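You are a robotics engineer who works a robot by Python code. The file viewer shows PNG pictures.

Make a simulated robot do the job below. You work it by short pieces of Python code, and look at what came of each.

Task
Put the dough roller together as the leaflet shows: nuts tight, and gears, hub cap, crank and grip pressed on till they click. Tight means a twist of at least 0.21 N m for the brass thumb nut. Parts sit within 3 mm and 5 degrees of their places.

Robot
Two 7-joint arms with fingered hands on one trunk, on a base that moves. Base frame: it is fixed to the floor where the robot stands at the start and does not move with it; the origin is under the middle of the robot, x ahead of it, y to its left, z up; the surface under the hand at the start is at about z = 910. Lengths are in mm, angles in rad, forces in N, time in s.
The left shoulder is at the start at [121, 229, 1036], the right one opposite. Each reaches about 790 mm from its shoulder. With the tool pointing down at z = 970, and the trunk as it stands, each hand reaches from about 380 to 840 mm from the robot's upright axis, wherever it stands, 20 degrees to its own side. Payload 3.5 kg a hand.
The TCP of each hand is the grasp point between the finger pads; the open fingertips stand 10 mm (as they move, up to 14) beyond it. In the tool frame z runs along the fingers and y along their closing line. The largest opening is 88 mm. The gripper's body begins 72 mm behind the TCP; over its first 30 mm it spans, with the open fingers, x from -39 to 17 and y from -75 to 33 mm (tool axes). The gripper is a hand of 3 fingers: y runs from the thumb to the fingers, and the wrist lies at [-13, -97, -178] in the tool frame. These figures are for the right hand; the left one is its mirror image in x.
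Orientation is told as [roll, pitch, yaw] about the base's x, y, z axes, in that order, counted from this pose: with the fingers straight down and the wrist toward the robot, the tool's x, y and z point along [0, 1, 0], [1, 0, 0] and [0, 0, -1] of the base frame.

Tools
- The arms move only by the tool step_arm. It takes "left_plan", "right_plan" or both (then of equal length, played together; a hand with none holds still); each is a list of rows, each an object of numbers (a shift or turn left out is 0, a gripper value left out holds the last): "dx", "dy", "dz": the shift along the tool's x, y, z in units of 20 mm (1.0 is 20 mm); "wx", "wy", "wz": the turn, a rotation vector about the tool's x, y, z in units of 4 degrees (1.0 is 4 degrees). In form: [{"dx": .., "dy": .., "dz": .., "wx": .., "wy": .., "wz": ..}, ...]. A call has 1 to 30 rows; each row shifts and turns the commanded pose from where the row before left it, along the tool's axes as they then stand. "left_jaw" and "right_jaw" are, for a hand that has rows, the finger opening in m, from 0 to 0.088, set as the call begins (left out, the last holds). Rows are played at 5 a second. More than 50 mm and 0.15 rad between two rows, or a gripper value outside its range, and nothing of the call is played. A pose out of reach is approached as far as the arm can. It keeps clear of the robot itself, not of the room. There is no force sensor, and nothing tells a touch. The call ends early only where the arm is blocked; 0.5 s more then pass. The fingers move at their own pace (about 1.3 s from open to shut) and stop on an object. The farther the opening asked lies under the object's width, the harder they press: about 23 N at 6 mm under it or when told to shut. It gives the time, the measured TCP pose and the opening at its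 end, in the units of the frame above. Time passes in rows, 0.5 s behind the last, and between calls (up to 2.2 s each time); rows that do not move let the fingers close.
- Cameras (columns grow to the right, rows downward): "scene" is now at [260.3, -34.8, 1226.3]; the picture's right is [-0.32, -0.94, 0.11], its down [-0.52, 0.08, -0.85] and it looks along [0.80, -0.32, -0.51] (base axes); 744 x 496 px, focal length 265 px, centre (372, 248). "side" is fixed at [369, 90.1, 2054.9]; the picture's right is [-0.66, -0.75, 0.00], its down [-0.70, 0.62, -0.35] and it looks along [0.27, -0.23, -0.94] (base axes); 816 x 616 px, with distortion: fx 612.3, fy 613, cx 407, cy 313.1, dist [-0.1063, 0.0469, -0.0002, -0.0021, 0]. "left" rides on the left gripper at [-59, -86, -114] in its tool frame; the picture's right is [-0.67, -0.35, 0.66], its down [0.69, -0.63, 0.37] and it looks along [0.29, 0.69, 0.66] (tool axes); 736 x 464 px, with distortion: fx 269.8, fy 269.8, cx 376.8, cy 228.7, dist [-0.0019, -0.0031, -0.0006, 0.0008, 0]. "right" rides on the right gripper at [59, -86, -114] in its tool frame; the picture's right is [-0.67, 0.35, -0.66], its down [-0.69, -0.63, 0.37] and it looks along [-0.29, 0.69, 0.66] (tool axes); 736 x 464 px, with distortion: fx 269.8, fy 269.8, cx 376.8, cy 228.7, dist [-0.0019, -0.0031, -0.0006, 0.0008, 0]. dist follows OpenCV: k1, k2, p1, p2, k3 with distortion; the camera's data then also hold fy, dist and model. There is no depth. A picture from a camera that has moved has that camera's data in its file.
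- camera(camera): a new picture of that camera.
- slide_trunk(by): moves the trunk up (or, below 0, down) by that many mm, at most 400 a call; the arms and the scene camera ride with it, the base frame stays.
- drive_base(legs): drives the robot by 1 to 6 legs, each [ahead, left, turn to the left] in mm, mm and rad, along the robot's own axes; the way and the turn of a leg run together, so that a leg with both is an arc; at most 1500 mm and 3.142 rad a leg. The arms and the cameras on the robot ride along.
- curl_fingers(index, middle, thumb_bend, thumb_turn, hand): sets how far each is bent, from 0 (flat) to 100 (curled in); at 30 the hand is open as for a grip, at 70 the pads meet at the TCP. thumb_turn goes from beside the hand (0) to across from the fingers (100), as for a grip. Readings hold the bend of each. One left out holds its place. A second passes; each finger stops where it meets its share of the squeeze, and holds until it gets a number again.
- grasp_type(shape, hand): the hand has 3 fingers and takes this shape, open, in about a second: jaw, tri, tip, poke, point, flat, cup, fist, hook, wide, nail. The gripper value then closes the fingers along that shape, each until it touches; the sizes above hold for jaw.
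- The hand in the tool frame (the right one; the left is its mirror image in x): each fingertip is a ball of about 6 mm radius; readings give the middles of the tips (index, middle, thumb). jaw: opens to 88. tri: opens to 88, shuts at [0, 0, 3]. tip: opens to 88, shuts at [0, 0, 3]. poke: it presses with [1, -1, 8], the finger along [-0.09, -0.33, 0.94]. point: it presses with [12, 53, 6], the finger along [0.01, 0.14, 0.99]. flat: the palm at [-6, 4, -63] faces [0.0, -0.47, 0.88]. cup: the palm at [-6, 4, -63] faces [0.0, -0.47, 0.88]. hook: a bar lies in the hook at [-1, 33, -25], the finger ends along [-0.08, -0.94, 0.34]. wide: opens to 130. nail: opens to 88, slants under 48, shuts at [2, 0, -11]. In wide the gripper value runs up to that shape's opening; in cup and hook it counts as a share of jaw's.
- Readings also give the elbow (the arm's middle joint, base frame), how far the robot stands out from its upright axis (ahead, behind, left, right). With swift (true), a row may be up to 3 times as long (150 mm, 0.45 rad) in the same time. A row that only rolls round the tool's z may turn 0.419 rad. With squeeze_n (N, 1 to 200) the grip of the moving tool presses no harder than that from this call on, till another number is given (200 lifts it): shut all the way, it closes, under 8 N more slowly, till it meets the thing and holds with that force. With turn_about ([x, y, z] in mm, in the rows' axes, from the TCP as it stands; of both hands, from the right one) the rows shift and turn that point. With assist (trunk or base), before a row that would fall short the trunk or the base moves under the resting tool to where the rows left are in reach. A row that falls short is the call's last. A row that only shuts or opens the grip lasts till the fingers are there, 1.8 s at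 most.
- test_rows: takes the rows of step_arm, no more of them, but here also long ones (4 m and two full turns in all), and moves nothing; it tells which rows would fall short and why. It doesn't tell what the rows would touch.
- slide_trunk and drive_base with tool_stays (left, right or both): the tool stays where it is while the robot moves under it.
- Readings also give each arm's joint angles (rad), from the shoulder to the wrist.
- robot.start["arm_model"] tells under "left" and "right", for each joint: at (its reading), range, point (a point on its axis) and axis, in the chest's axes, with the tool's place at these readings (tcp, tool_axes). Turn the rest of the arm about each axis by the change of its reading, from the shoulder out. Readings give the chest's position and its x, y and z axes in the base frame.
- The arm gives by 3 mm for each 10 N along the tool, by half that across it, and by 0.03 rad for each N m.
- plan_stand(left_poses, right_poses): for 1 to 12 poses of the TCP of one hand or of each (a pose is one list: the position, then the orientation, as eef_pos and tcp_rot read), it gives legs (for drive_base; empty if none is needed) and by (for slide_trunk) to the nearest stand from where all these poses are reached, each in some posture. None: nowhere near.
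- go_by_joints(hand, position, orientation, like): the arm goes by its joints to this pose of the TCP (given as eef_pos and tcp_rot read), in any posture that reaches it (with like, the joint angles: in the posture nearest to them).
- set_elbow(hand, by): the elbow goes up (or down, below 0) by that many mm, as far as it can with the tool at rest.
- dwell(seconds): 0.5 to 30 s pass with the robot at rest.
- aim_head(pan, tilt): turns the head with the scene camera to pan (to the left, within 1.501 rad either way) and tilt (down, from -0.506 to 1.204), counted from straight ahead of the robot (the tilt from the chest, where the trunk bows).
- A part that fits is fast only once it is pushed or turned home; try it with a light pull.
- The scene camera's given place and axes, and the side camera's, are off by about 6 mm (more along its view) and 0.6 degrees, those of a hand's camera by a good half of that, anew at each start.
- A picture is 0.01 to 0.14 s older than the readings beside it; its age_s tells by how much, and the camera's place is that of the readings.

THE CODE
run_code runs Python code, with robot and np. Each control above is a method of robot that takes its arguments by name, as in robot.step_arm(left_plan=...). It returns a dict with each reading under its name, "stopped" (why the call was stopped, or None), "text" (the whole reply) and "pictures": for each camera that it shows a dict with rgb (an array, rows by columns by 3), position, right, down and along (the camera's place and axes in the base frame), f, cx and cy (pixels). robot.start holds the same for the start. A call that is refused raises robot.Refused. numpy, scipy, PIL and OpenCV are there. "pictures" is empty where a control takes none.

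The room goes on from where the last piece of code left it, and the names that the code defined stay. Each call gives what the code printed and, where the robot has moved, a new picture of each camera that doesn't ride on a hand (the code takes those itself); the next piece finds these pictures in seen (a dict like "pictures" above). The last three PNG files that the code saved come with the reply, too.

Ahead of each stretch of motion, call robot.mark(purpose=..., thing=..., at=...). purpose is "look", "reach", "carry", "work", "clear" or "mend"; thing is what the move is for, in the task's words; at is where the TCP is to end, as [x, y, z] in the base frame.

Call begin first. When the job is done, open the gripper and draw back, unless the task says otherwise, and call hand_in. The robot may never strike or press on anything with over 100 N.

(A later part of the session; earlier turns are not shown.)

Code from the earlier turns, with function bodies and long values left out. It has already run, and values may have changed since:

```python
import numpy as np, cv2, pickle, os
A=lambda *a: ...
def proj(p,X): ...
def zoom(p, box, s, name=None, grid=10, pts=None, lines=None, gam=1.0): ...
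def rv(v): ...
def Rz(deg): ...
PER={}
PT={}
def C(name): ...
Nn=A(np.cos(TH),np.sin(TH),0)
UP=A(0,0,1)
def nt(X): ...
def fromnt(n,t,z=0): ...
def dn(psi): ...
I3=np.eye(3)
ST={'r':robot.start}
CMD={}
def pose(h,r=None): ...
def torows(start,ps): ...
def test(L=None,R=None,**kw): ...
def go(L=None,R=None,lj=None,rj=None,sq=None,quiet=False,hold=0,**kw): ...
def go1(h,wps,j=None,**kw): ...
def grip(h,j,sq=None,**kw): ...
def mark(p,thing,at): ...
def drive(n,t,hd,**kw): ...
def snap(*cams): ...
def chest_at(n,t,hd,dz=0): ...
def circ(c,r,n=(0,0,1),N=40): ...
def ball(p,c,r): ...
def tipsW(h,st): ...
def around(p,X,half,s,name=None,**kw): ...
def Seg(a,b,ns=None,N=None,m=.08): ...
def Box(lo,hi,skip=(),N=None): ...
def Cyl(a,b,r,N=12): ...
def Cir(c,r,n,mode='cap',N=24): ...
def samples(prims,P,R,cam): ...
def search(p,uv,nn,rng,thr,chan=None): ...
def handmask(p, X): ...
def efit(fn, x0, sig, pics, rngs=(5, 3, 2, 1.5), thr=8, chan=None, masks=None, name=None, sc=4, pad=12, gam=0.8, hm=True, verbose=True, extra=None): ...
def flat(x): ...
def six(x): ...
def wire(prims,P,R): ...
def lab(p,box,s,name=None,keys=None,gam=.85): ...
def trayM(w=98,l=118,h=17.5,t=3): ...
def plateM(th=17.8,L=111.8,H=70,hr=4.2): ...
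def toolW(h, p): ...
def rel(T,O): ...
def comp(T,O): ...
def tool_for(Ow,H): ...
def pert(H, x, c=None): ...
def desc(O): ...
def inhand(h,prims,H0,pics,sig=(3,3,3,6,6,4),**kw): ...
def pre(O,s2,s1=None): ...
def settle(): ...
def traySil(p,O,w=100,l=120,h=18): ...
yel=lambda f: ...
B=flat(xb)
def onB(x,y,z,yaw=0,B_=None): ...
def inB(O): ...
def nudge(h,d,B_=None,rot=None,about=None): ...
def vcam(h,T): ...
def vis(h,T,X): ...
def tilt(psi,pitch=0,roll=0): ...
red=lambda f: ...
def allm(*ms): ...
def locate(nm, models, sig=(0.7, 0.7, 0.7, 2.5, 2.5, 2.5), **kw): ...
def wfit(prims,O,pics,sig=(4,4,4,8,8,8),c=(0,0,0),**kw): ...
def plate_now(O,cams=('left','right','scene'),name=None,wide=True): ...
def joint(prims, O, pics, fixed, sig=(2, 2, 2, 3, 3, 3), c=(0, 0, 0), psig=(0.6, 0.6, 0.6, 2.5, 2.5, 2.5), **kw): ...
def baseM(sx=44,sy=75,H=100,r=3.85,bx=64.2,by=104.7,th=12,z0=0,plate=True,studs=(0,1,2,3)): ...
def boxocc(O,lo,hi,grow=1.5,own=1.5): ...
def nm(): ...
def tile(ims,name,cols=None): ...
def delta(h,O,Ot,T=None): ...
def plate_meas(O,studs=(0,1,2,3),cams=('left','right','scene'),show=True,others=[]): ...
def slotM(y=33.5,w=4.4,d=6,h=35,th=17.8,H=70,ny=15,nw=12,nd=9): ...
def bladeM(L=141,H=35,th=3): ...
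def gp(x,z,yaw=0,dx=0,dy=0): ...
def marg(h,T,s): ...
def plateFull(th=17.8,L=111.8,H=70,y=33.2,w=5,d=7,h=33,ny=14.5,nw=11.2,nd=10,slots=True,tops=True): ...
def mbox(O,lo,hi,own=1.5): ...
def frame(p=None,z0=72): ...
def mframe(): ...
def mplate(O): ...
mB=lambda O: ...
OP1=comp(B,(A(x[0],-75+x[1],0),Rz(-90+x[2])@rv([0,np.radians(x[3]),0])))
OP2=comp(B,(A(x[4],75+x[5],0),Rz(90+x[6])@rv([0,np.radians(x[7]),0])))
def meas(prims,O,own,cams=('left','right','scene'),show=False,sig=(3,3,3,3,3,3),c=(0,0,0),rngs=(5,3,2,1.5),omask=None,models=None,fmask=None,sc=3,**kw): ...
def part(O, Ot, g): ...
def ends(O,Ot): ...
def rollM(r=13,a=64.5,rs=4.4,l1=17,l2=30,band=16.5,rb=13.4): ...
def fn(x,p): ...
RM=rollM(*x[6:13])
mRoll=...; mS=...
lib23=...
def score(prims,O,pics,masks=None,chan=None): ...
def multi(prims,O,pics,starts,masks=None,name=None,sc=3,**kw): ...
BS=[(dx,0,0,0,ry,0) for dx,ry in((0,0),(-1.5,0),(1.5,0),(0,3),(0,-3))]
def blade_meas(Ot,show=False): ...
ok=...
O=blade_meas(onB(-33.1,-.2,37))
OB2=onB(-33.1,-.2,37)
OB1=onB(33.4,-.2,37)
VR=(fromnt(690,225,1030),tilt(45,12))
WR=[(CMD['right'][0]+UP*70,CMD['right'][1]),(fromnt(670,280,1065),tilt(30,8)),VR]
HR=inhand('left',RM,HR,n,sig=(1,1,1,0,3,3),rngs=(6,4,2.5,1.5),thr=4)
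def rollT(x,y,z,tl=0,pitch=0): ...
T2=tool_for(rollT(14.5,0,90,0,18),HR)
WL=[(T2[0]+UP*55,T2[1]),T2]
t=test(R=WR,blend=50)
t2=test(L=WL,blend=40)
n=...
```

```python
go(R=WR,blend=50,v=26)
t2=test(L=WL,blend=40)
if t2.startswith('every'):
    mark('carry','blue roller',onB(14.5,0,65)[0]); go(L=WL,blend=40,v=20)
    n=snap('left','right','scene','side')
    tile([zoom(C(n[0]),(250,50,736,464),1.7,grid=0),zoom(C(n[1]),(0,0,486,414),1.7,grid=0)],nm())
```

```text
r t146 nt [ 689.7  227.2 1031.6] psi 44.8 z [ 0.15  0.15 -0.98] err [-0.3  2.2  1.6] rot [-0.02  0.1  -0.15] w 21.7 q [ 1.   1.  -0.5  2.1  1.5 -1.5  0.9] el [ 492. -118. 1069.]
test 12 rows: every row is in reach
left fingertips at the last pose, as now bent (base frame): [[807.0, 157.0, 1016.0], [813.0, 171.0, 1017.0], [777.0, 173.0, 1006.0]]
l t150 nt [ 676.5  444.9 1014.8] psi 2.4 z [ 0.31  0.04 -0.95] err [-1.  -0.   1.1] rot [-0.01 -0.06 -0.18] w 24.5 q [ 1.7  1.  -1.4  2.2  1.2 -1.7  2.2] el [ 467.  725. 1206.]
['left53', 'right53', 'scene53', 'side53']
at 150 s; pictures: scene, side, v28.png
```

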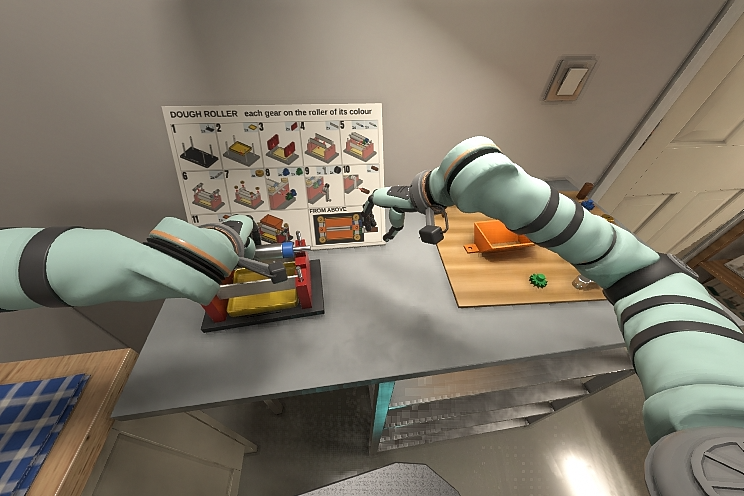

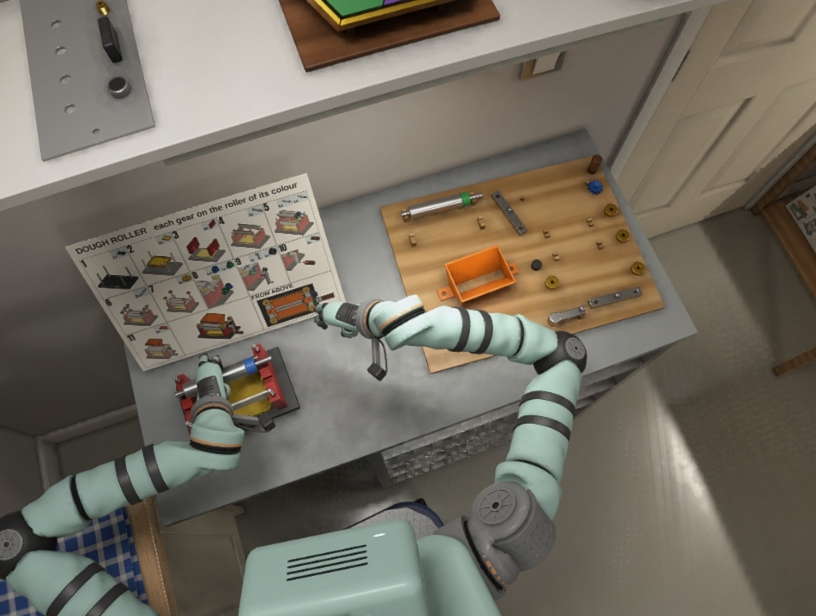

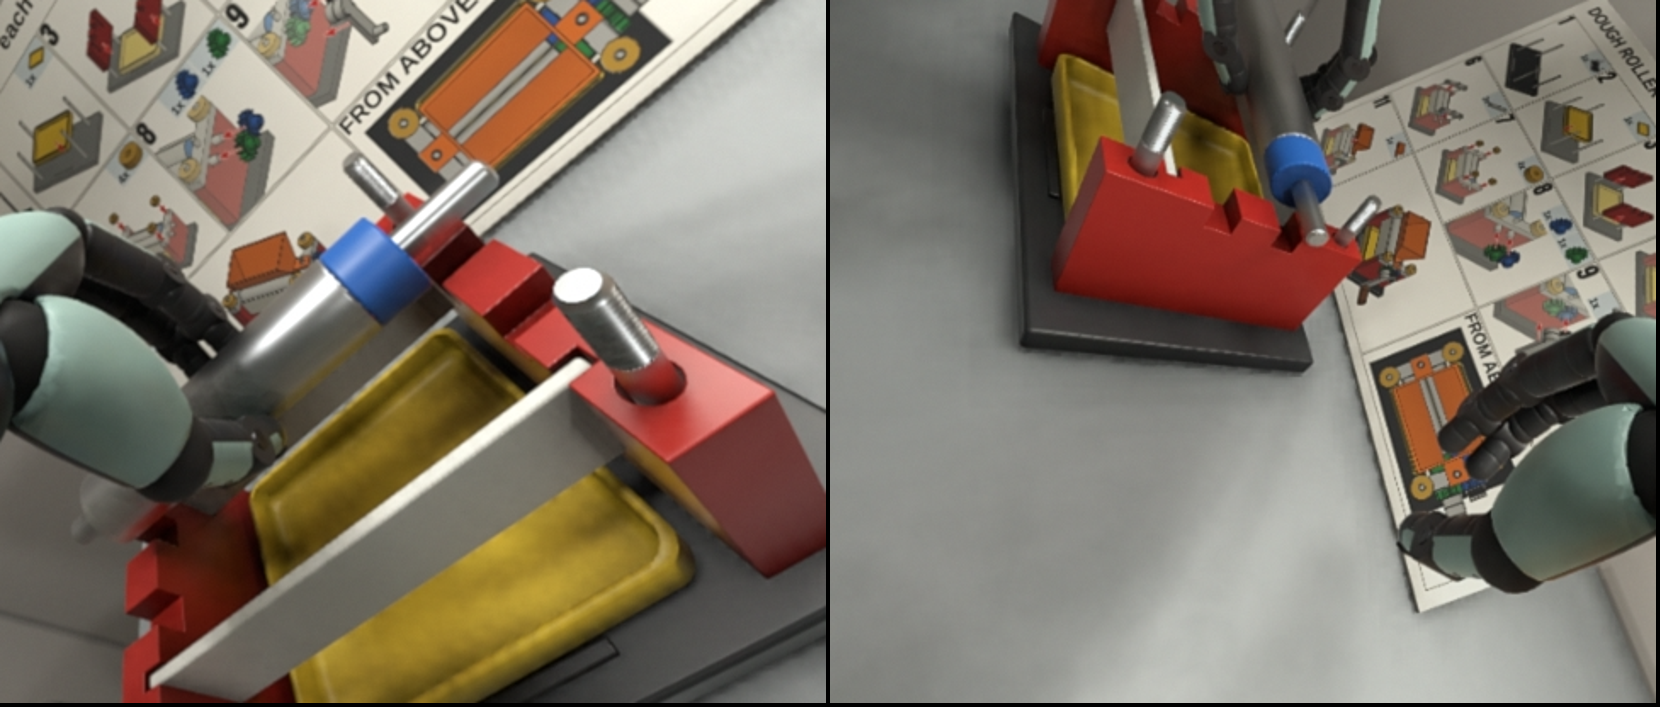

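```python
lib24=r'''
def refit_plates(N_,masks,name=None,slots=False):
    global OP1,OP2
    def PP(x): return comp(B,(A(x[0],-75+x[1],0),Rz(-90+x[2])@rv([0,np.radians(x[3]),0]))),comp(B,(A(x[4],75+x[5],0),Rz(90+x[6])@rv([0,np.radians(x[7]),0])))
    PF=plateFull(slots=slots); BM=baseM(plate=False,z0=72)
    def fn(x,p):
        e=x[8+6*N_.index(p['name']):][:6]; dR=rv(-e[3:]/1000); cp=p['position']; O1,O2=PP(x)
        return [(pr,cp+dR@(P-cp-e[:3]),dR@R) for pr,P,R in [(PF,*O1),(PF,*O2),(BM,*B)]]
    x=efit(fn,np.zeros(8+6*len(N_)),[.7,.7,.7,.5]*2+[.7,.7,.7,2.5,2.5,2.5]*len(N_),N_,masks=masks,rngs=(4,2.5,1.5),thr=5,name=name,sc=3.1,verbose=False)
    for i,k in enumerate(N_): PER[k]=PER[k]+x[8+6*i:][:6]
    OP1,OP2=PP(x); print('plates',x[:8].round(2))
def frame(p=None,z0=72): return [(plateFull(slots=False),*OP1),(plateFull(slots=False),*OP2),(baseM(plate=False,z0=z0),*B)]
def cylocc(O,r,y0,y1,grow=1.5,own=0):
    def m(p,X,uv):
        c=O[1].T@(p['position']-O[0]); Y=(X-O[0])@O[1]; D=Y-c; hid=np.zeros(len(X),bool)
        a=D[:,0]**2+D[:,2]**2; b=c[0]*D[:,0]+c[2]*D[:,2]; q=b*b-a*(c[0]**2+c[2]**2-(r+grow)**2); sq=np.sqrt(np.maximum(q,0))
        Dy=np.where(np.abs(D[:,1])<1e-9,1e-9,D[:,1]); u0=(y0-grow-c[1])/Dy; u1=(y1+grow-c[1])/Dy
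        t0=np.maximum((-b-sq)/a,np.minimum(u0,u1)); t1=np.minimum((-b+sq)/a,np.maximum(u0,u1))
        mine=(np.hypot(Y[:,0],Y[:,2])<r+own)&(Y[:,1]>y0-own)&(Y[:,1]<y1+own) if own else hid
        return mine|~((q>0)&(t0<t1)&(t0<1)&(t1>0))
    return m
def mR(O): return allm(cylocc(O,14,-65,65),cylocc(O,5,-95,84))
def mRself(O): return cylocc(O,13,-64,64,grow=0)
'''
open('lib24.py','w').write(lib24); exec(lib24)
RM=rollM(13.95,64.9,4.9,18.6,29.7,17,14.0)
O=comp(pose('left'),HR); N_=n[:3]
mF=lambda: allm(mframe(),mB(OB1),mB(OB2))
refit_plates(N_,allm(mF(),mR(O)),nm())
O=wfit(RM,O,N_,sig=(3,3,3,3,0,3),rngs=(5,3,2,1.5),masks=allm(mRself(O),mS),name=nm(),sc=3.1,thr=5); print(inB(O))
```

```text
plates [ 0.21  0.81  0.37  0.2  -0.01  0.35  0.28 -0.03]
fit [-0.02  0.53 -1.7  -0.11  0.   -0.31] sd [0.1  0.07 0.17 0.13 0.   0.08]  left53 29/75 0.26 right53 21/95 0.38 scene53 48/88 0.46
inB [14.06  0.59 89.47] rx,ry,yaw [ -0.02 -18.05  -0.51]
at 150 s; pictures: v29.png, v30.png
```

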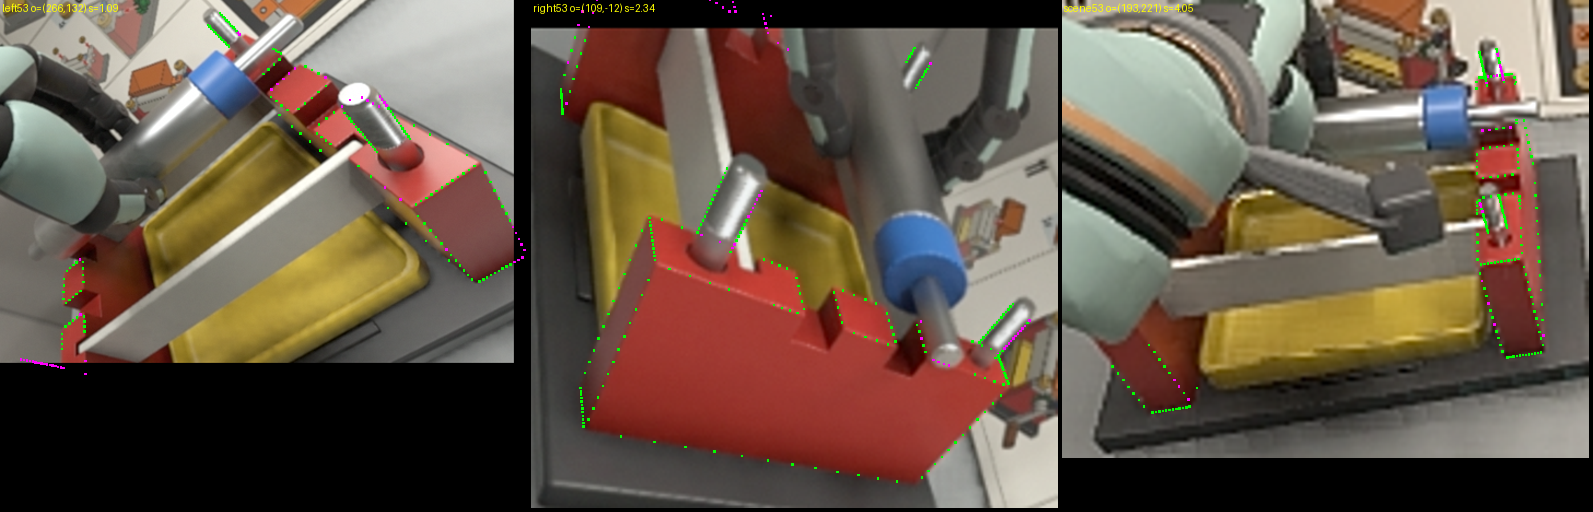

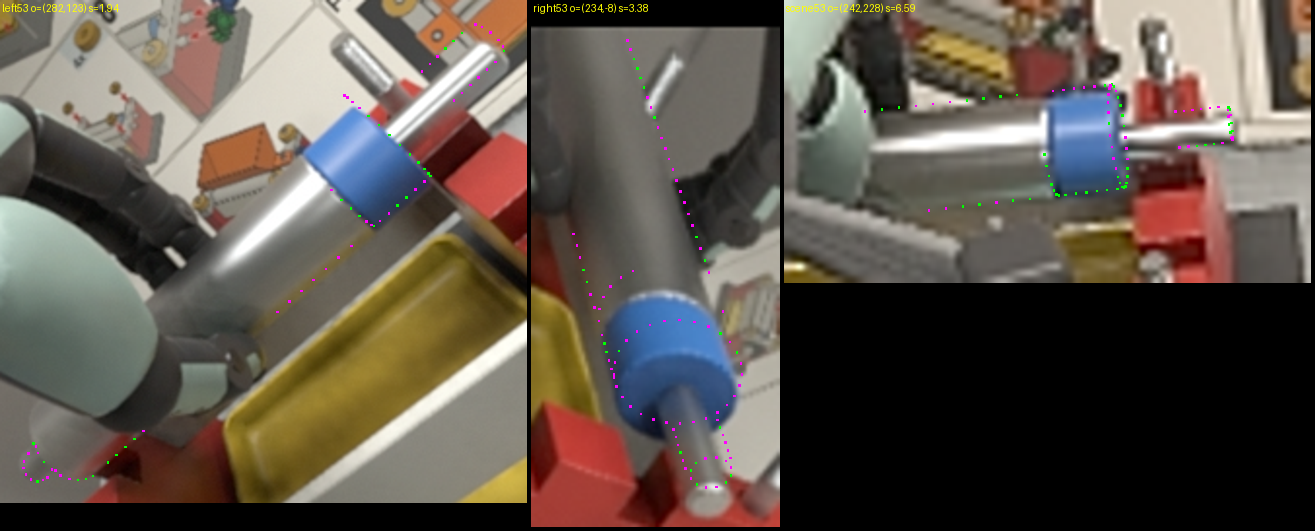

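```python
RS=[(0,0,dz,rx,0,0) for dz in(0,-2) for rx in(0,2,4,6)]
O=multi(RM,O,N_,RS,sig=(3,3,3,4,0,3),rngs=(4,2.5,1.5),masks=allm(mRself(O),mS),name=nm(),sc=3.1,thr=5); print(inB(O))
print(rel(pose('left'),O)[0], ST['r']['left_fingertips'])
```

```text
scores [100, 96, 87, 86, 86, 85, 81, 79]
fit [ 0.05  0.04 -0.06  0.04  0.    0.01] sd [0.08 0.07 0.12 0.09 0.   0.07]  left53 44/71 0.25 right53 48/80 0.33 scene53 36/63 0.41
inB [16.24  1.02 86.35] rx,ry,yaw [  3.47 -18.1    0.46]
[ 2.12 -0.96  4.73] [[-5.3, 17.0, 3.0], [9.0, 17.3, 3.1], [-1.4, -18.1, 1.7]]
at 150 s; pictures: v31.png
```

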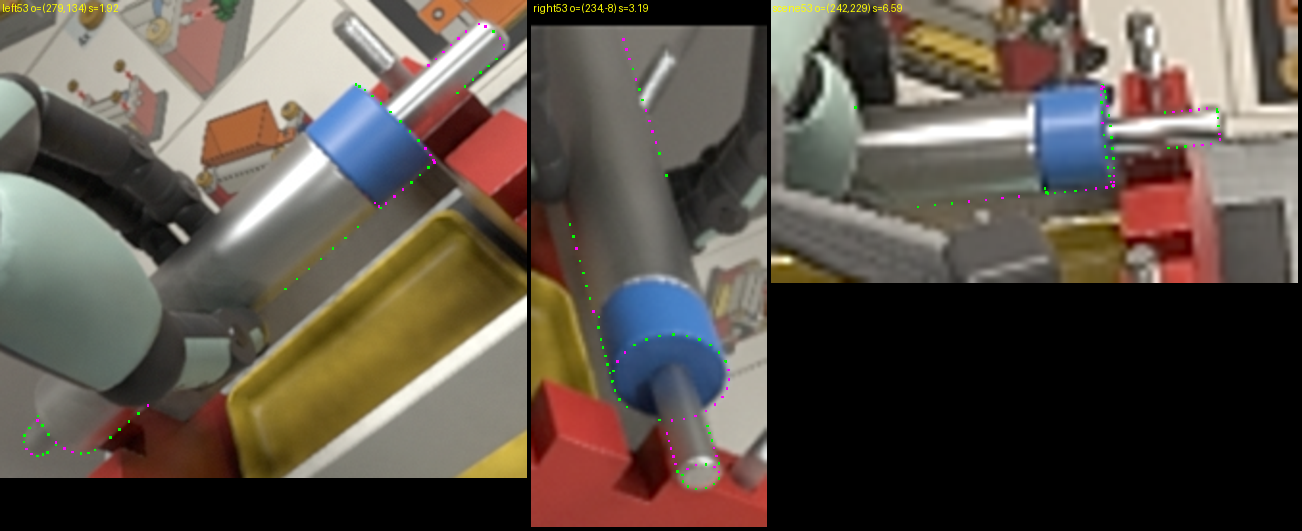

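```python
def roll_meas(Ot,show=True,extra=[]):
    n=snap('left','right','scene')
    for k in n: locate(k,frame,masks=allm(mF(),mR(Ot),*extra),rngs=(4,2.5,1.5),verbose=False)
    O=multi(RM,Ot,n,[(0,0,dz,rx,0,0) for dz in(0,-2,2) for rx in(0,2.5,-2.5)],sig=(3,3,3,4,0,3),rngs=(4,2.5,1.5),masks=allm(mRself(Ot),mS,*extra),name=nm() if show else None,sc=3.1,thr=5)
    print('  ',inB(O),'in hand',rel(pose('left'),O)[0].round(1)); return O
Ot=rollT(14.6,.1,77,1.0,18)
go(L=[delta('left',O,rollT(15,.0,83,2.5,18)),delta('left',O,Ot)],v=4,w=.03,blend=4)
O=roll_meas(Ot)
```

```text
l t151 nt [ 675.1  445.  1007.5] psi 1.7 z [ 0.31 -0.01 -0.95] err [-0.7  0.9  3.1] rot [0.28 0.05 0.07] w 22.2 q [ 1.6  1.  -1.4  2.2  1.1 -1.7  2.2] el [ 465.  733. 1197.]
['left54', 'right54', 'scene54']
  scores [134, 134, 134, 127, 125, 98, 87, 86, 85]
fit [ 0.   -0.02  0.    0.03  0.    0.01] sd [0.08 0.07 0.13 0.1  0.   0.07]  left54 42/73 0.27 right54 65/77 0.30 scene54 59/70 0.37
   inB [14.58  0.42 77.86] rx,ry,yaw [  5.07 -17.94  -1.14] in hand [ 1.6 -1.6  5.7]
at 151 s; pictures: scene, side, v32.png
```

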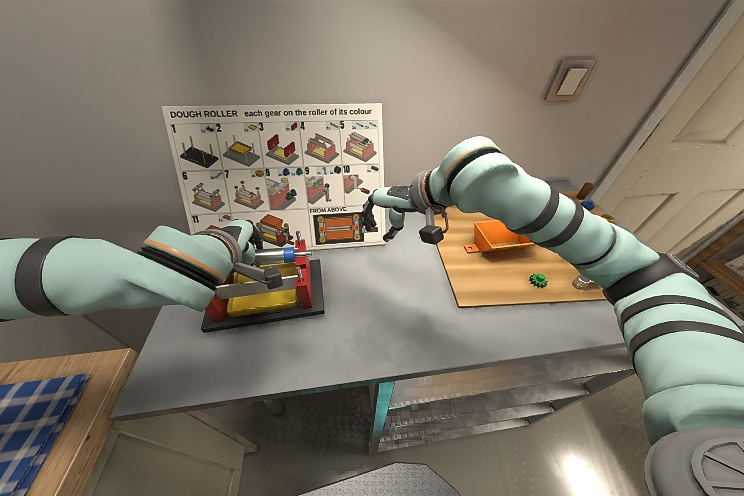

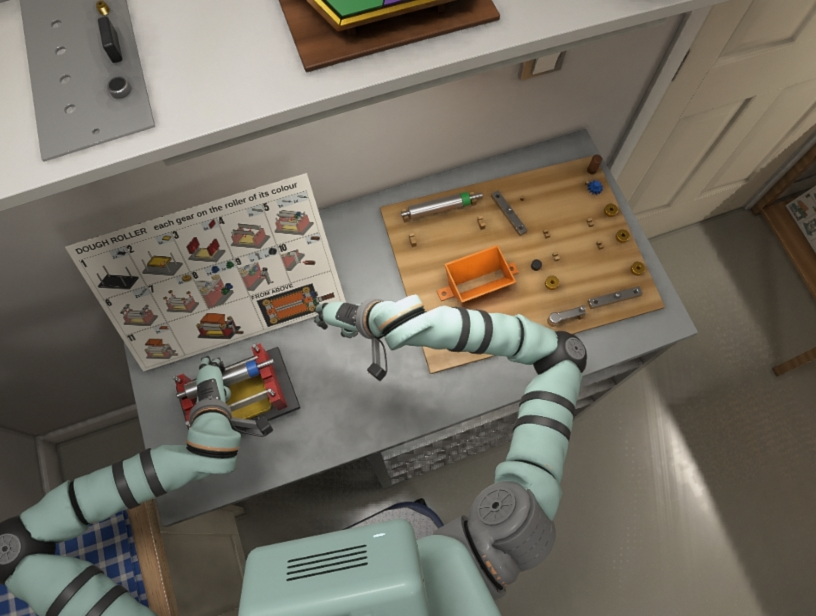

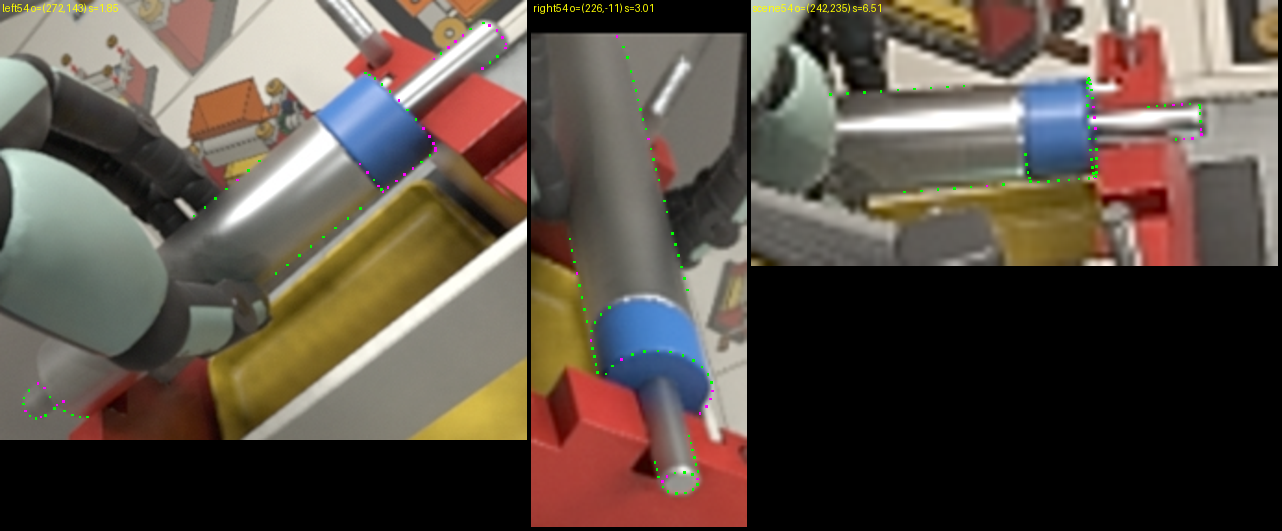

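```python
c=O[0]
go(L=[nudge('left',(0,-1.7,1.5)),nudge('left',(0,-1.7,-1.5),rot=(-2,0,.8),about=c)],v=1.5,w=.02,blend=0)
O=roll_meas(rollT(14.6,-.8,75,2,18))
```

```text
l t152 nt [ 675.5  444.5 1003.7] psi 2.8 z [ 0.31 -0.04 -0.95] err [-0.4  1.9  0.7] rot [ 0.31  0.19 -0.29] w 22.2 q [ 1.7  1.  -1.4  2.2  1.1 -1.6  2.2] el [ 463.  733. 1195.]
['left55', 'right55', 'scene55']
  scores [164, 164, 163, 161, 160, 102, 73, 69, 61]
fit [ 0.03  0.04 -0.04  0.    0.    0.  ] sd [0.07 0.06 0.1  0.08 0.   0.06]  left55 58/87 0.28 right55 76/88 0.31 scene55 63/78 0.32
   inB [14.61 -0.22 75.12] rx,ry,yaw [ -0.62 -17.99  -0.24] in hand [ 1.6 -1.5  4.6]
at 153 s; pictures: scene, side, v33.png
```

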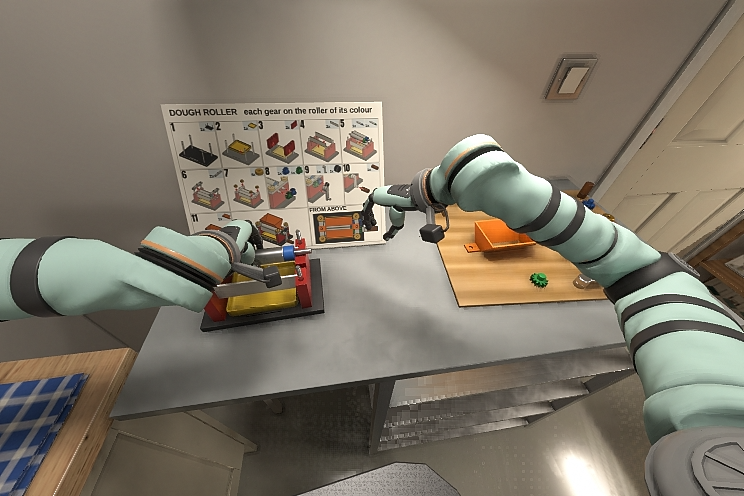

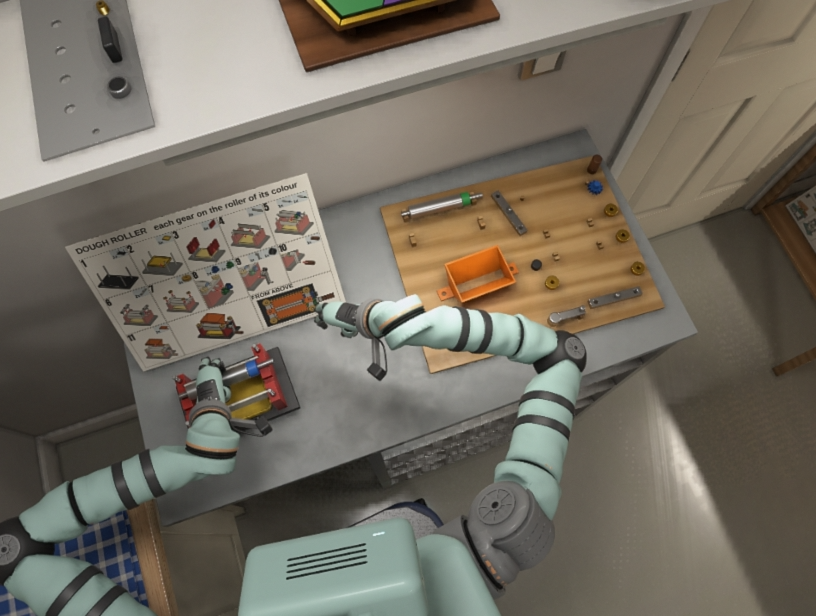

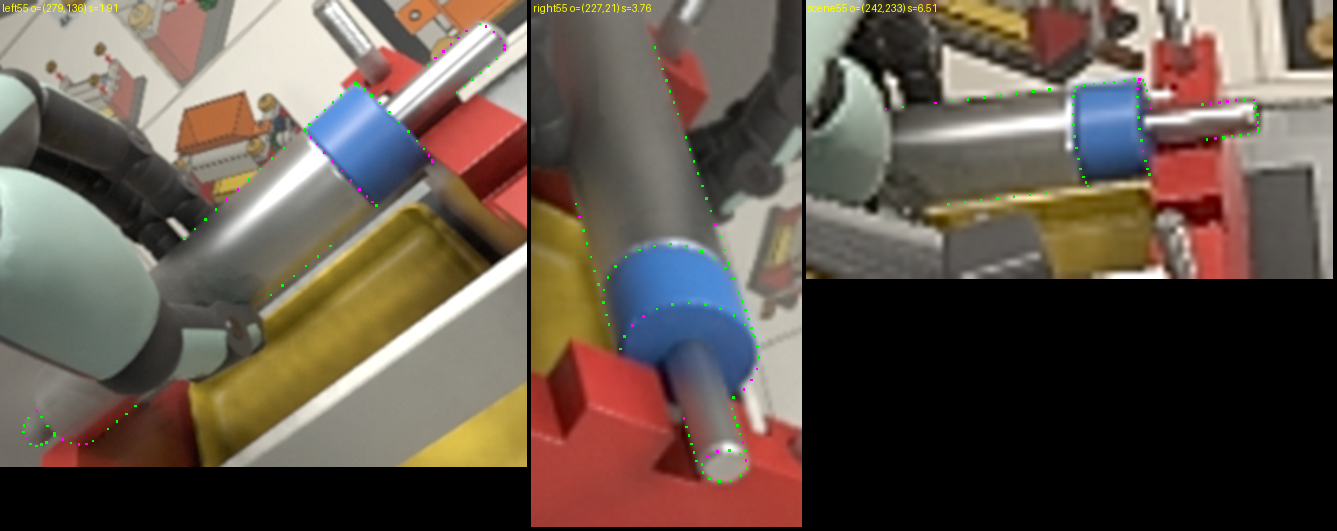

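```python
go(L=[nudge('left',(0,.3,-7),rot=(0,-7,0),about=O[0])],v=2,w=.03)
O=roll_meas(rollT(14.6,0,68.5,0,25),show=False)
mark('clear','blue roller',CMD['left'][0]+UP*80)
go(L=[nudge('left',(0,0,.5))],lj=38)
ORB=roll_meas(rollT(14.6,0,65,0,25))
```

```text
l t154 nt [675.9 445.1 997.2] psi 3.0 z [ 0.42 -0.03 -0.91] err [0.6 2.2 1.3] rot [ 0.24  0.08 -0.12] w 22.4 q [ 1.6  1.  -1.5  2.3  0.9 -1.7  2.3] el [ 466.  735. 1181.]
['left56', 'right56', 'scene56']
  scores [147, 147, 146, 146, 145, 145, 145, 143, 86]
fit [-0.03  0.06  0.03  0.07  0.    0.07] sd [0.08 0.07 0.12 0.11 0.   0.07]  left56 46/88 0.30 right56 72/91 0.32 scene56 65/79 0.35
   inB [14.5  -0.01 69.05] rx,ry,yaw [  0.66 -25.    -0.24] in hand [ 1.2 -2.4  3.7]
l t156 nt [674.2 444.  997.4] psi 3.1 z [ 0.43 -0.03 -0.9 ] err [-1.1  1.1  1. ] rot [ 0.04  0.01 -0.16] w 38.9 q [ 1.6  1.  -1.5  2.3  0.9 -1.7  2.3] el [ 466.  735. 1181.]
['left57', 'right57', 'scene57']
  scores [131, 130, 129, 128, 127, 126, 123, 91, 89]
fit [ 0.05  0.   -0.11 -0.07  0.   -0.03] sd [0.1  0.07 0.2  0.17 0.   0.09]  left57 48/74 0.33 right57 66/89 0.29 scene57 52/76 0.40
   inB [14.32  0.   64.24] rx,ry,yaw [ -0.51 -25.    -0.13] in hand [ 2.5 -3.1  8.9]
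at 156 s; pictures: scene, side, v34.png
```

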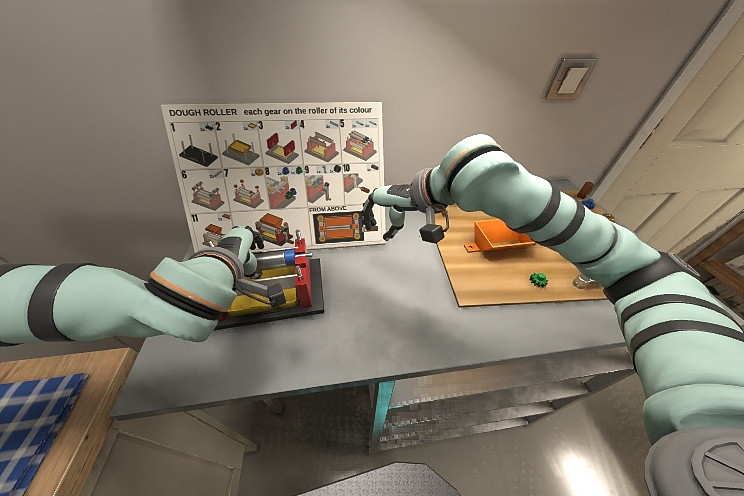

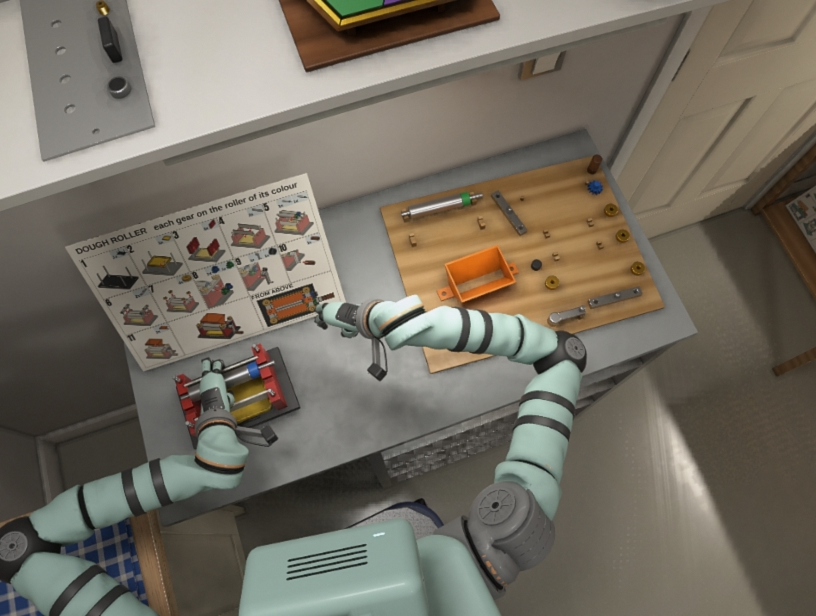

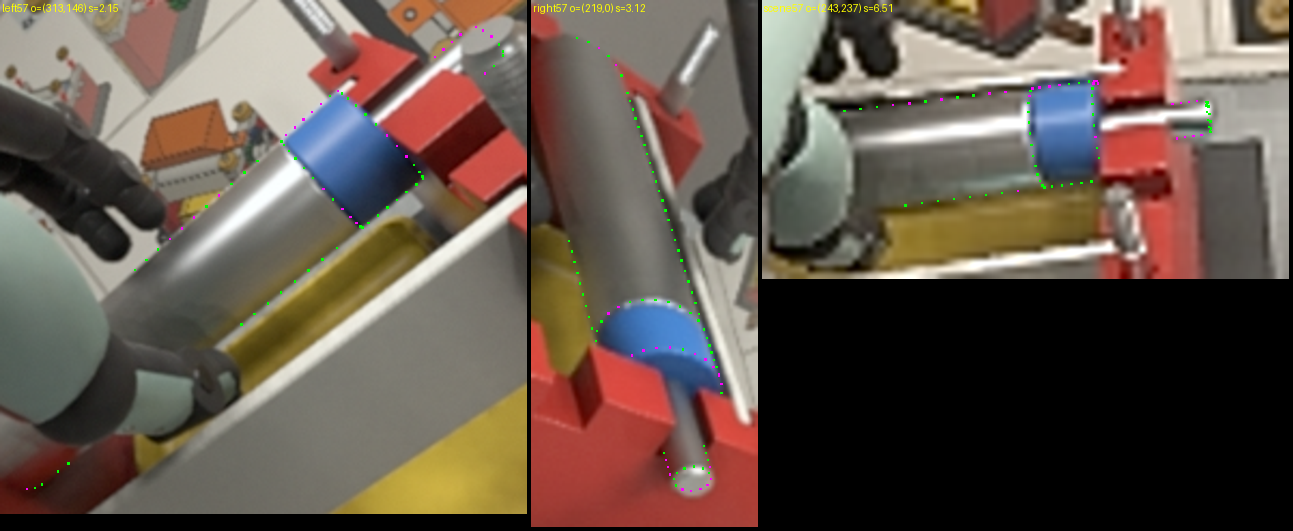

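```python
lib25=r'''
def barM(w=16,L=104,H=12,hr=4.3,pr=4,ph=10):
    return Box((-w/2,-L/2,0),(w/2,L/2,H),N=14)[:8]+[Cir((0,s*44,H),hr,(0,0,1),'hole',16) for s in(-1,1)]+[Cyl((0,0,H+1),(0,0,H+ph-2),pr,N=4),Cir((0,0,H+ph-1),pr,(0,0,1),'far',12)]
def nutM(r=14,H=14,hr=4.3):
    return [Cir((0,0,H),r,(0,0,1),'cap',36),Cir((0,0,0),r,(0,0,-1),'near',36),Cyl((0,0,2),(0,0,H-2),r,N=4),Cir((0,0,H),hr,(0,0,1),'hole',14)]
'''
open('lib25.py','w').write(lib25); exec(lib25)
c=nt((PT['b2L']+PT['b2R'])/2); xB2=efit(lambda x,p:[(barM(*x[4:]),*flat(x))],[c[0],c[1],915.8,-4.7,16,104,12,4.3,4,10],[2,2,.3,2,1,2,1,.5,.5,1],['right2','right0','scene2','scene44','side0'],name=nm(),sc=3,rngs=(3,2,1.5))
c=nt((PT['b1n']+PT['b1f'])/2); xB1=efit(lambda x,p:[(barM(*x[4:]),*flat(x))],[c[0],c[1],915.8,-79.6,16,104,12,4.3,4,10],[2,2,.3,2,1,2,1,.5,.5,1],['right3','left44','left3','right2','left2'],name=nm(),sc=3,rngs=(4,3,2,1.5))
xN=[]
for k,pics in(('n1',['right3','left3','left2','right2','scene2']),('n2',['right3','right2','scene2','scene44']),('n3',['right2','scene44','side0','scene29']),('n4',['right2','scene2','scene44','scene29'])):
    c=nt(PT[k]); xN.append(efit(lambda x,p:[(nutM(*x[4:]),*flat(x))],[c[0],c[1],915.8,0,14,14,4.3],[2,2,1,0,1,2,.5],pics,name=nm() if k=='n1' else None,sc=2,rngs=(4,3,2,1.5)))
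```

```text
fit [ 598.29 -323.23  915.86   -4.86   17.8   112.03   11.12    4.43    3.17    9.11] sd [0.06 0.06 0.22 0.09 0.13 0.15 0.26 0.08 0.18 0.56]  right2 94/130 0.22 right0 73/87 0.39 scene2 124/130 0.32 scene44 97/130 0.34 side0 122/130 0.28
fit [ 849.47 -196.02  915.58  -79.6    18.36  111.52   11.89    4.05    3.67   10.22] sd [0.07 0.05 0.16 0.09 0.13 0.2  0.17 0.07 0.08 0.25]  right3 97/111 0.31 left44 30/130 0.28 left3 118/130 0.35 right2 110/130 0.27 left2 123/130 0.33
fit [ 670.84 -213.73  916.      0.     13.56   13.48    4.07] sd [0.06 0.06 0.23 0.   0.05 0.25 0.08]  right3 44/75 0.36 left3 52/76 0.34 left2 58/75 0.36 right2 49/75 0.40 scene2 65/75 0.36
fit [ 781.59 -404.96  918.53    0.     13.28   11.35    4.31] sd [0.05 0.04 0.38 0.   0.04 0.45 0.06]  right3 48/64 0.29 right2 50/75 0.32 scene2 64/75 0.35 scene44 65/76 0.37
fit [ 717.95 -400.6   918.57    0.     13.51   10.57    3.62] sd [0.2  0.12 0.45 0.   0.1  0.47 0.18]  right2 62/75 0.34 scene44 62/76 0.33 side0 44/76 0.34 scene29 71/76 0.31
fit [ 639.46 -396.01  918.89    0.     13.44   10.39    3.99] sd [0.13 0.09 0.37 0.   0.08 0.41 0.13]  right2 66/74 0.33 scene2 69/76 0.26 scene44 68/76 0.36 scene29 71/75 0.39
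at 156 s; pictures: v35.png, v36.png, v37.png
```

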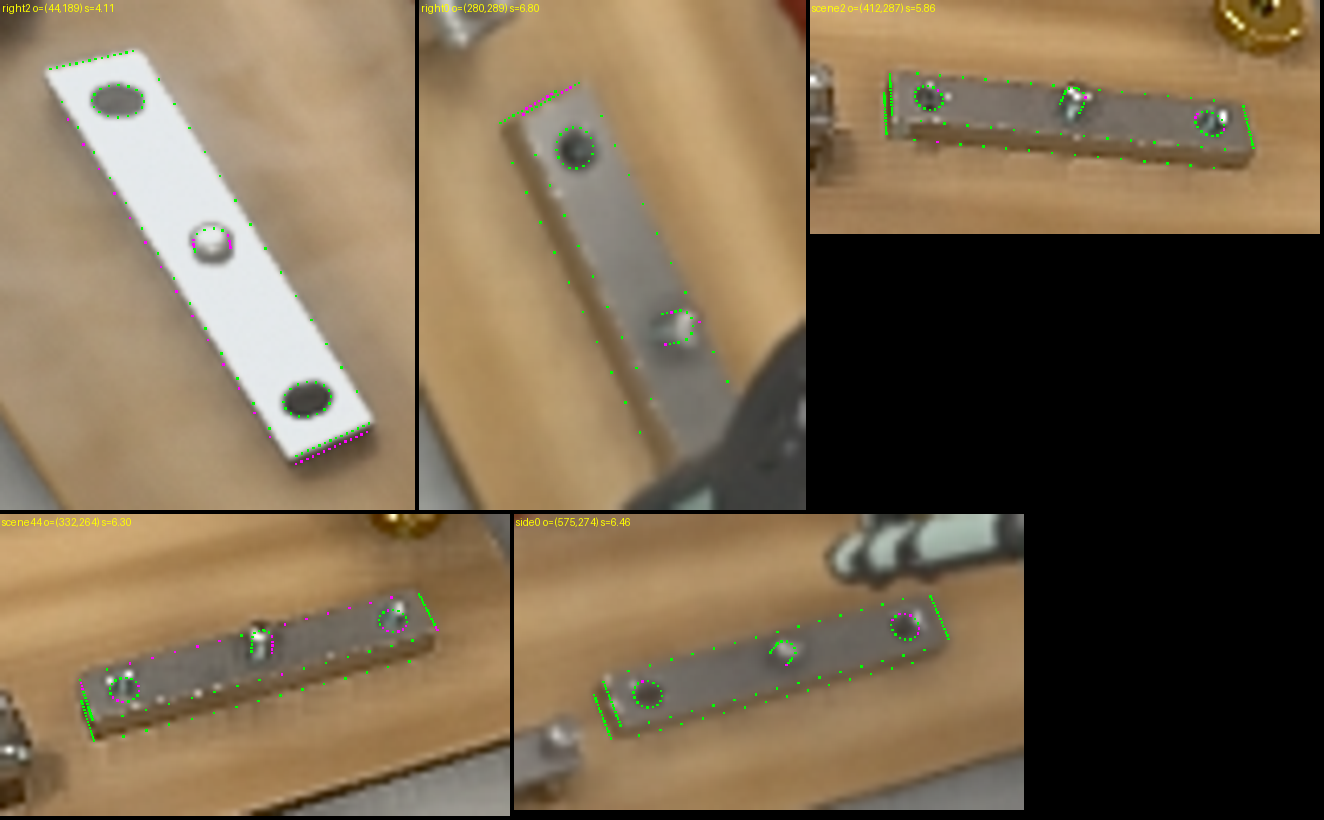

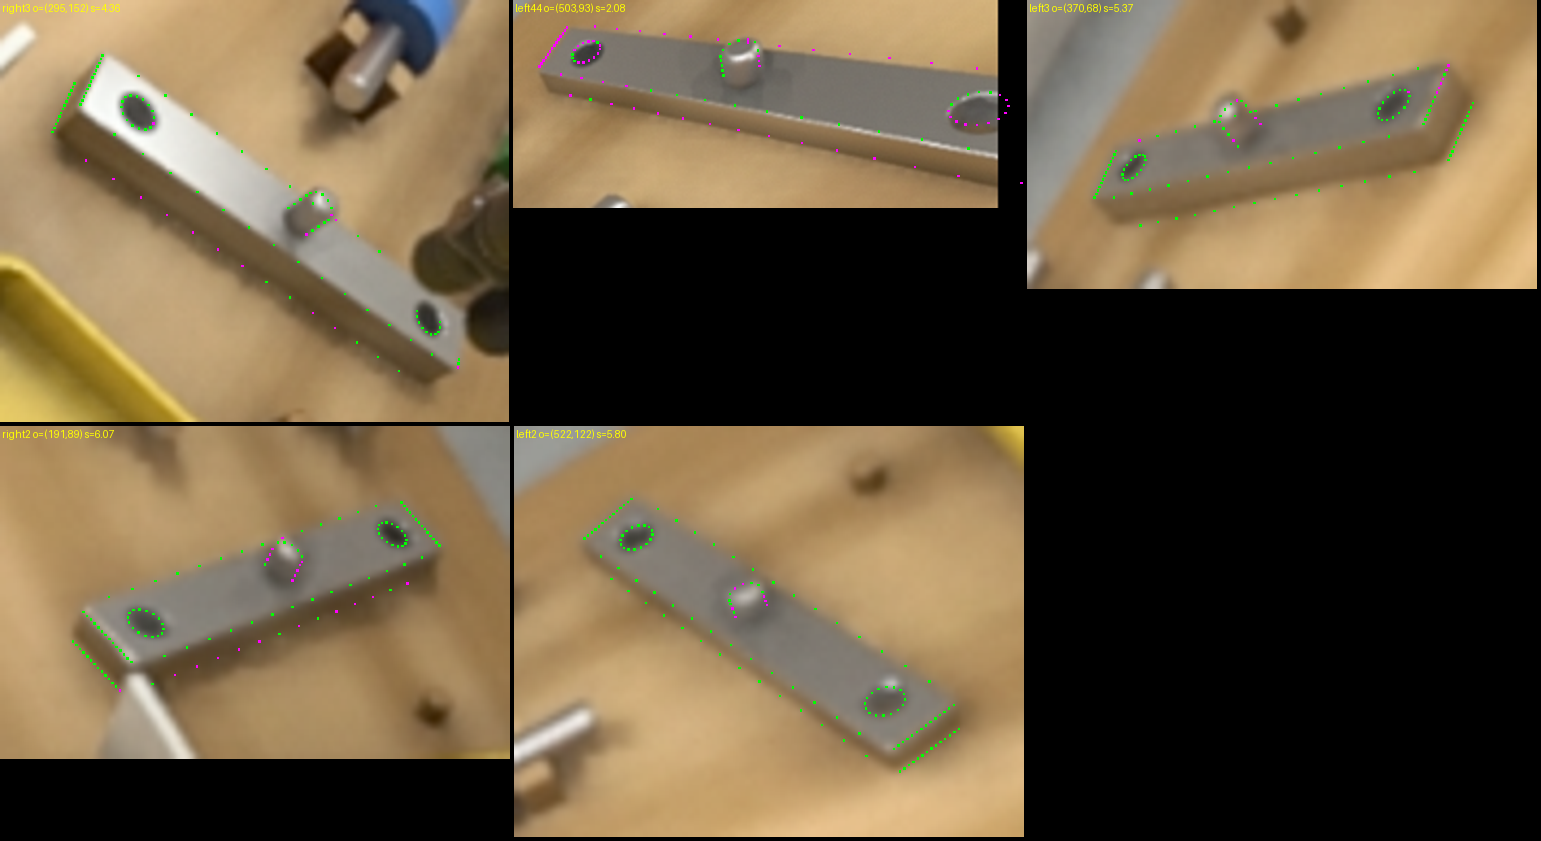

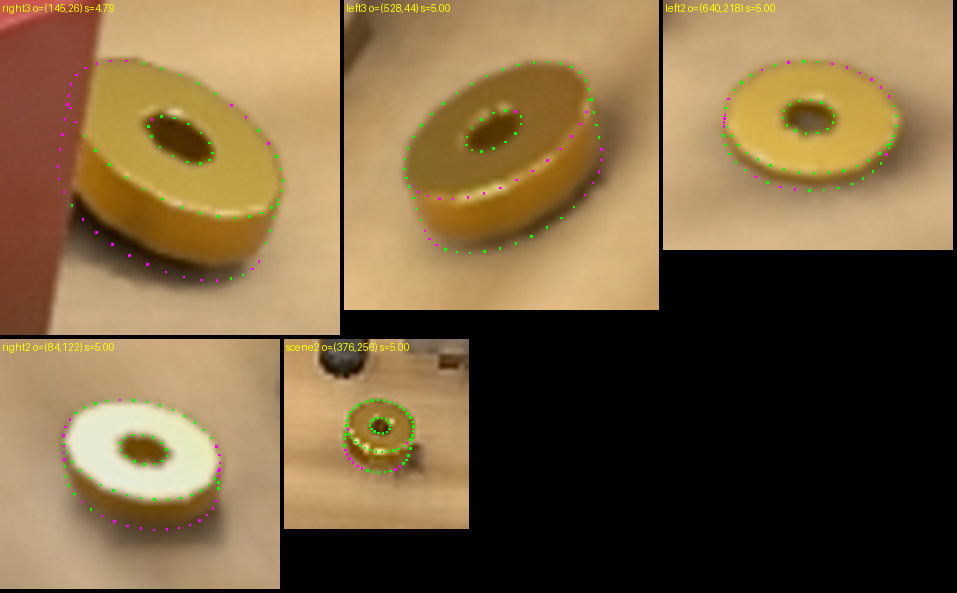

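```python
SP=(178,-150,-10)
xg=A(911.2,-60.2,932.0,-4.05); xB2=A(598.3,-323.2,915.8,-4.86)
GL=(gp(xg,1.5,dy=-2.6)[0],tilt(-4.05,6)); print(marg('left',GL,SP),marg('right',gp(xB2,12),SP))
P,R=CMD['left']
R1=pre((fromnt(610,-323,1060),dn(-4.9)),SP); L1=pre((fromnt(770,-50,1075),tilt(-4,6)),SP); print(nt(R1[0]),nt(L1[0]))
WL=[(P-R[:,2]*30+UP*5,R),(P+UP*85-Nn*10,R),L1]; WR=[(CMD['right'][0]+UP*25,CMD['right'][1]),R1]
t=test(L=WL,R=WR,blend=40)
if t.startswith('every'):
    mark('reach','green roller and cap bar',GL[0])
    go(L=WL,R=WR,blend=40,v=26,lj=44,rj=34)
    drive(*SP); settle()
    WL=[(GL[0]+UP*80,GL[1]),(GL[0]+UP*48,GL[1])]; WR=[gp(xB2,80),gp(xB2,48)]
    t=test(L=WL,R=WR,blend=40)
    if t.startswith('every'):
        go(L=WL,R=WR,blend=40,v=22)
        n=snap('left','right','scene')
        x=efit(lambda x,p:[(barM(18,112,x[4],4.4,4,10),*flat(x))],[*xB2,11],[3,3,1,2,1],n[1:],rngs=(4,3,2,1.5),name=nm())
        x=efit(lambda x,p:[(RM,*flat(x))],xg,[3,3,1,2],[n[0],n[2]],rngs=(4,3,2,1.5),name=nm())
```

```text
1.08 0.25
[ 642.72  258.55 1060.  ] [ 721.64  564.98 1075.  ]
test 10 rows: every row is in reach
left fingertips at the last pose, as now bent (base frame): [[902.0, 254.0, 1075.0], [905.0, 269.0, 1075.0], [853.0, 268.0, 1071.0]]
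right fingertips at the last pose, as now bent (base frame): [[711.0, 9.0, 1056.0], [709.0, -6.0, 1056.0], [674.0, 12.0, 1057.0]]
l t158 nt [ 721.6  566.  1077. ] psi 11.6 z [ 0.1   0.02 -0.99] err [-0.   1.1  2. ] rot [ 0.09 -0.17 -0.32] w 43.4 q [ 1.7  1.2 -1.3  1.9  1.6 -1.5  1.7] el [ 416.  774. 1237.]
r t158 nt [ 642.2  258.4 1061.1] psi 10.9 z [ 0. -0. -1.] err [-0.5 -0.1  1.1] rot [-0.16 -0.09 -0.12] w 30.0 q [ 1.5  1.  -0.9  2.2  1.8 -2.1  2.1] el [ 547.  -53. 1183.]
stand [ 173.21 -157.78  -10.4 ]
test 9 rows: every row is in reach
left fingertips at the last pose, as now bent (base frame): [[847.0, -408.0, 982.0], [854.0, -395.0, 982.0], [800.0, -380.0, 977.0]]
right fingertips at the last pose, as now bent (base frame): [[461.0, -525.0, 959.0], [456.0, -539.0, 959.0], [418.0, -509.0, 960.0]]
l t165 nt [910.2 -63.  983.1] psi -4.0 z [ 0.1  -0.01 -0.99] err [-0.8 -0.2  1.6] rot [0.01 0.16 0.07] w 43.4 q [ 1.6  0.9 -1.3  1.2  1.4 -1.2  1.3] el [ 579.  151. 1166.]
r t165 nt [ 597.1 -324.8  962.5] psi -4.7 z [-0. -0. -1.] err [-1.2 -1.6 -1.3] rot [-0.17  0.01  0.19] w 30.0 q [ 1.3  0.9 -1.1  2.3  1.5 -2.   2.1] el [ 425. -601. 1110.]
['left58', 'right58', 'scene58']
fit [ 599.34 -324.01  915.94   -5.     11.24] sd [0.22 0.09 0.48 0.19 0.28]  right58 62/84 0.30 scene58 59/85 0.30
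fit [912.62 -60.15 932.08  -4.11] sd [0.14 0.08 0.23 0.07]  left58 75/106 0.32 scene58 101/149 0.37
at 165 s; pictures: scene, side, v38.png, v39.png
```

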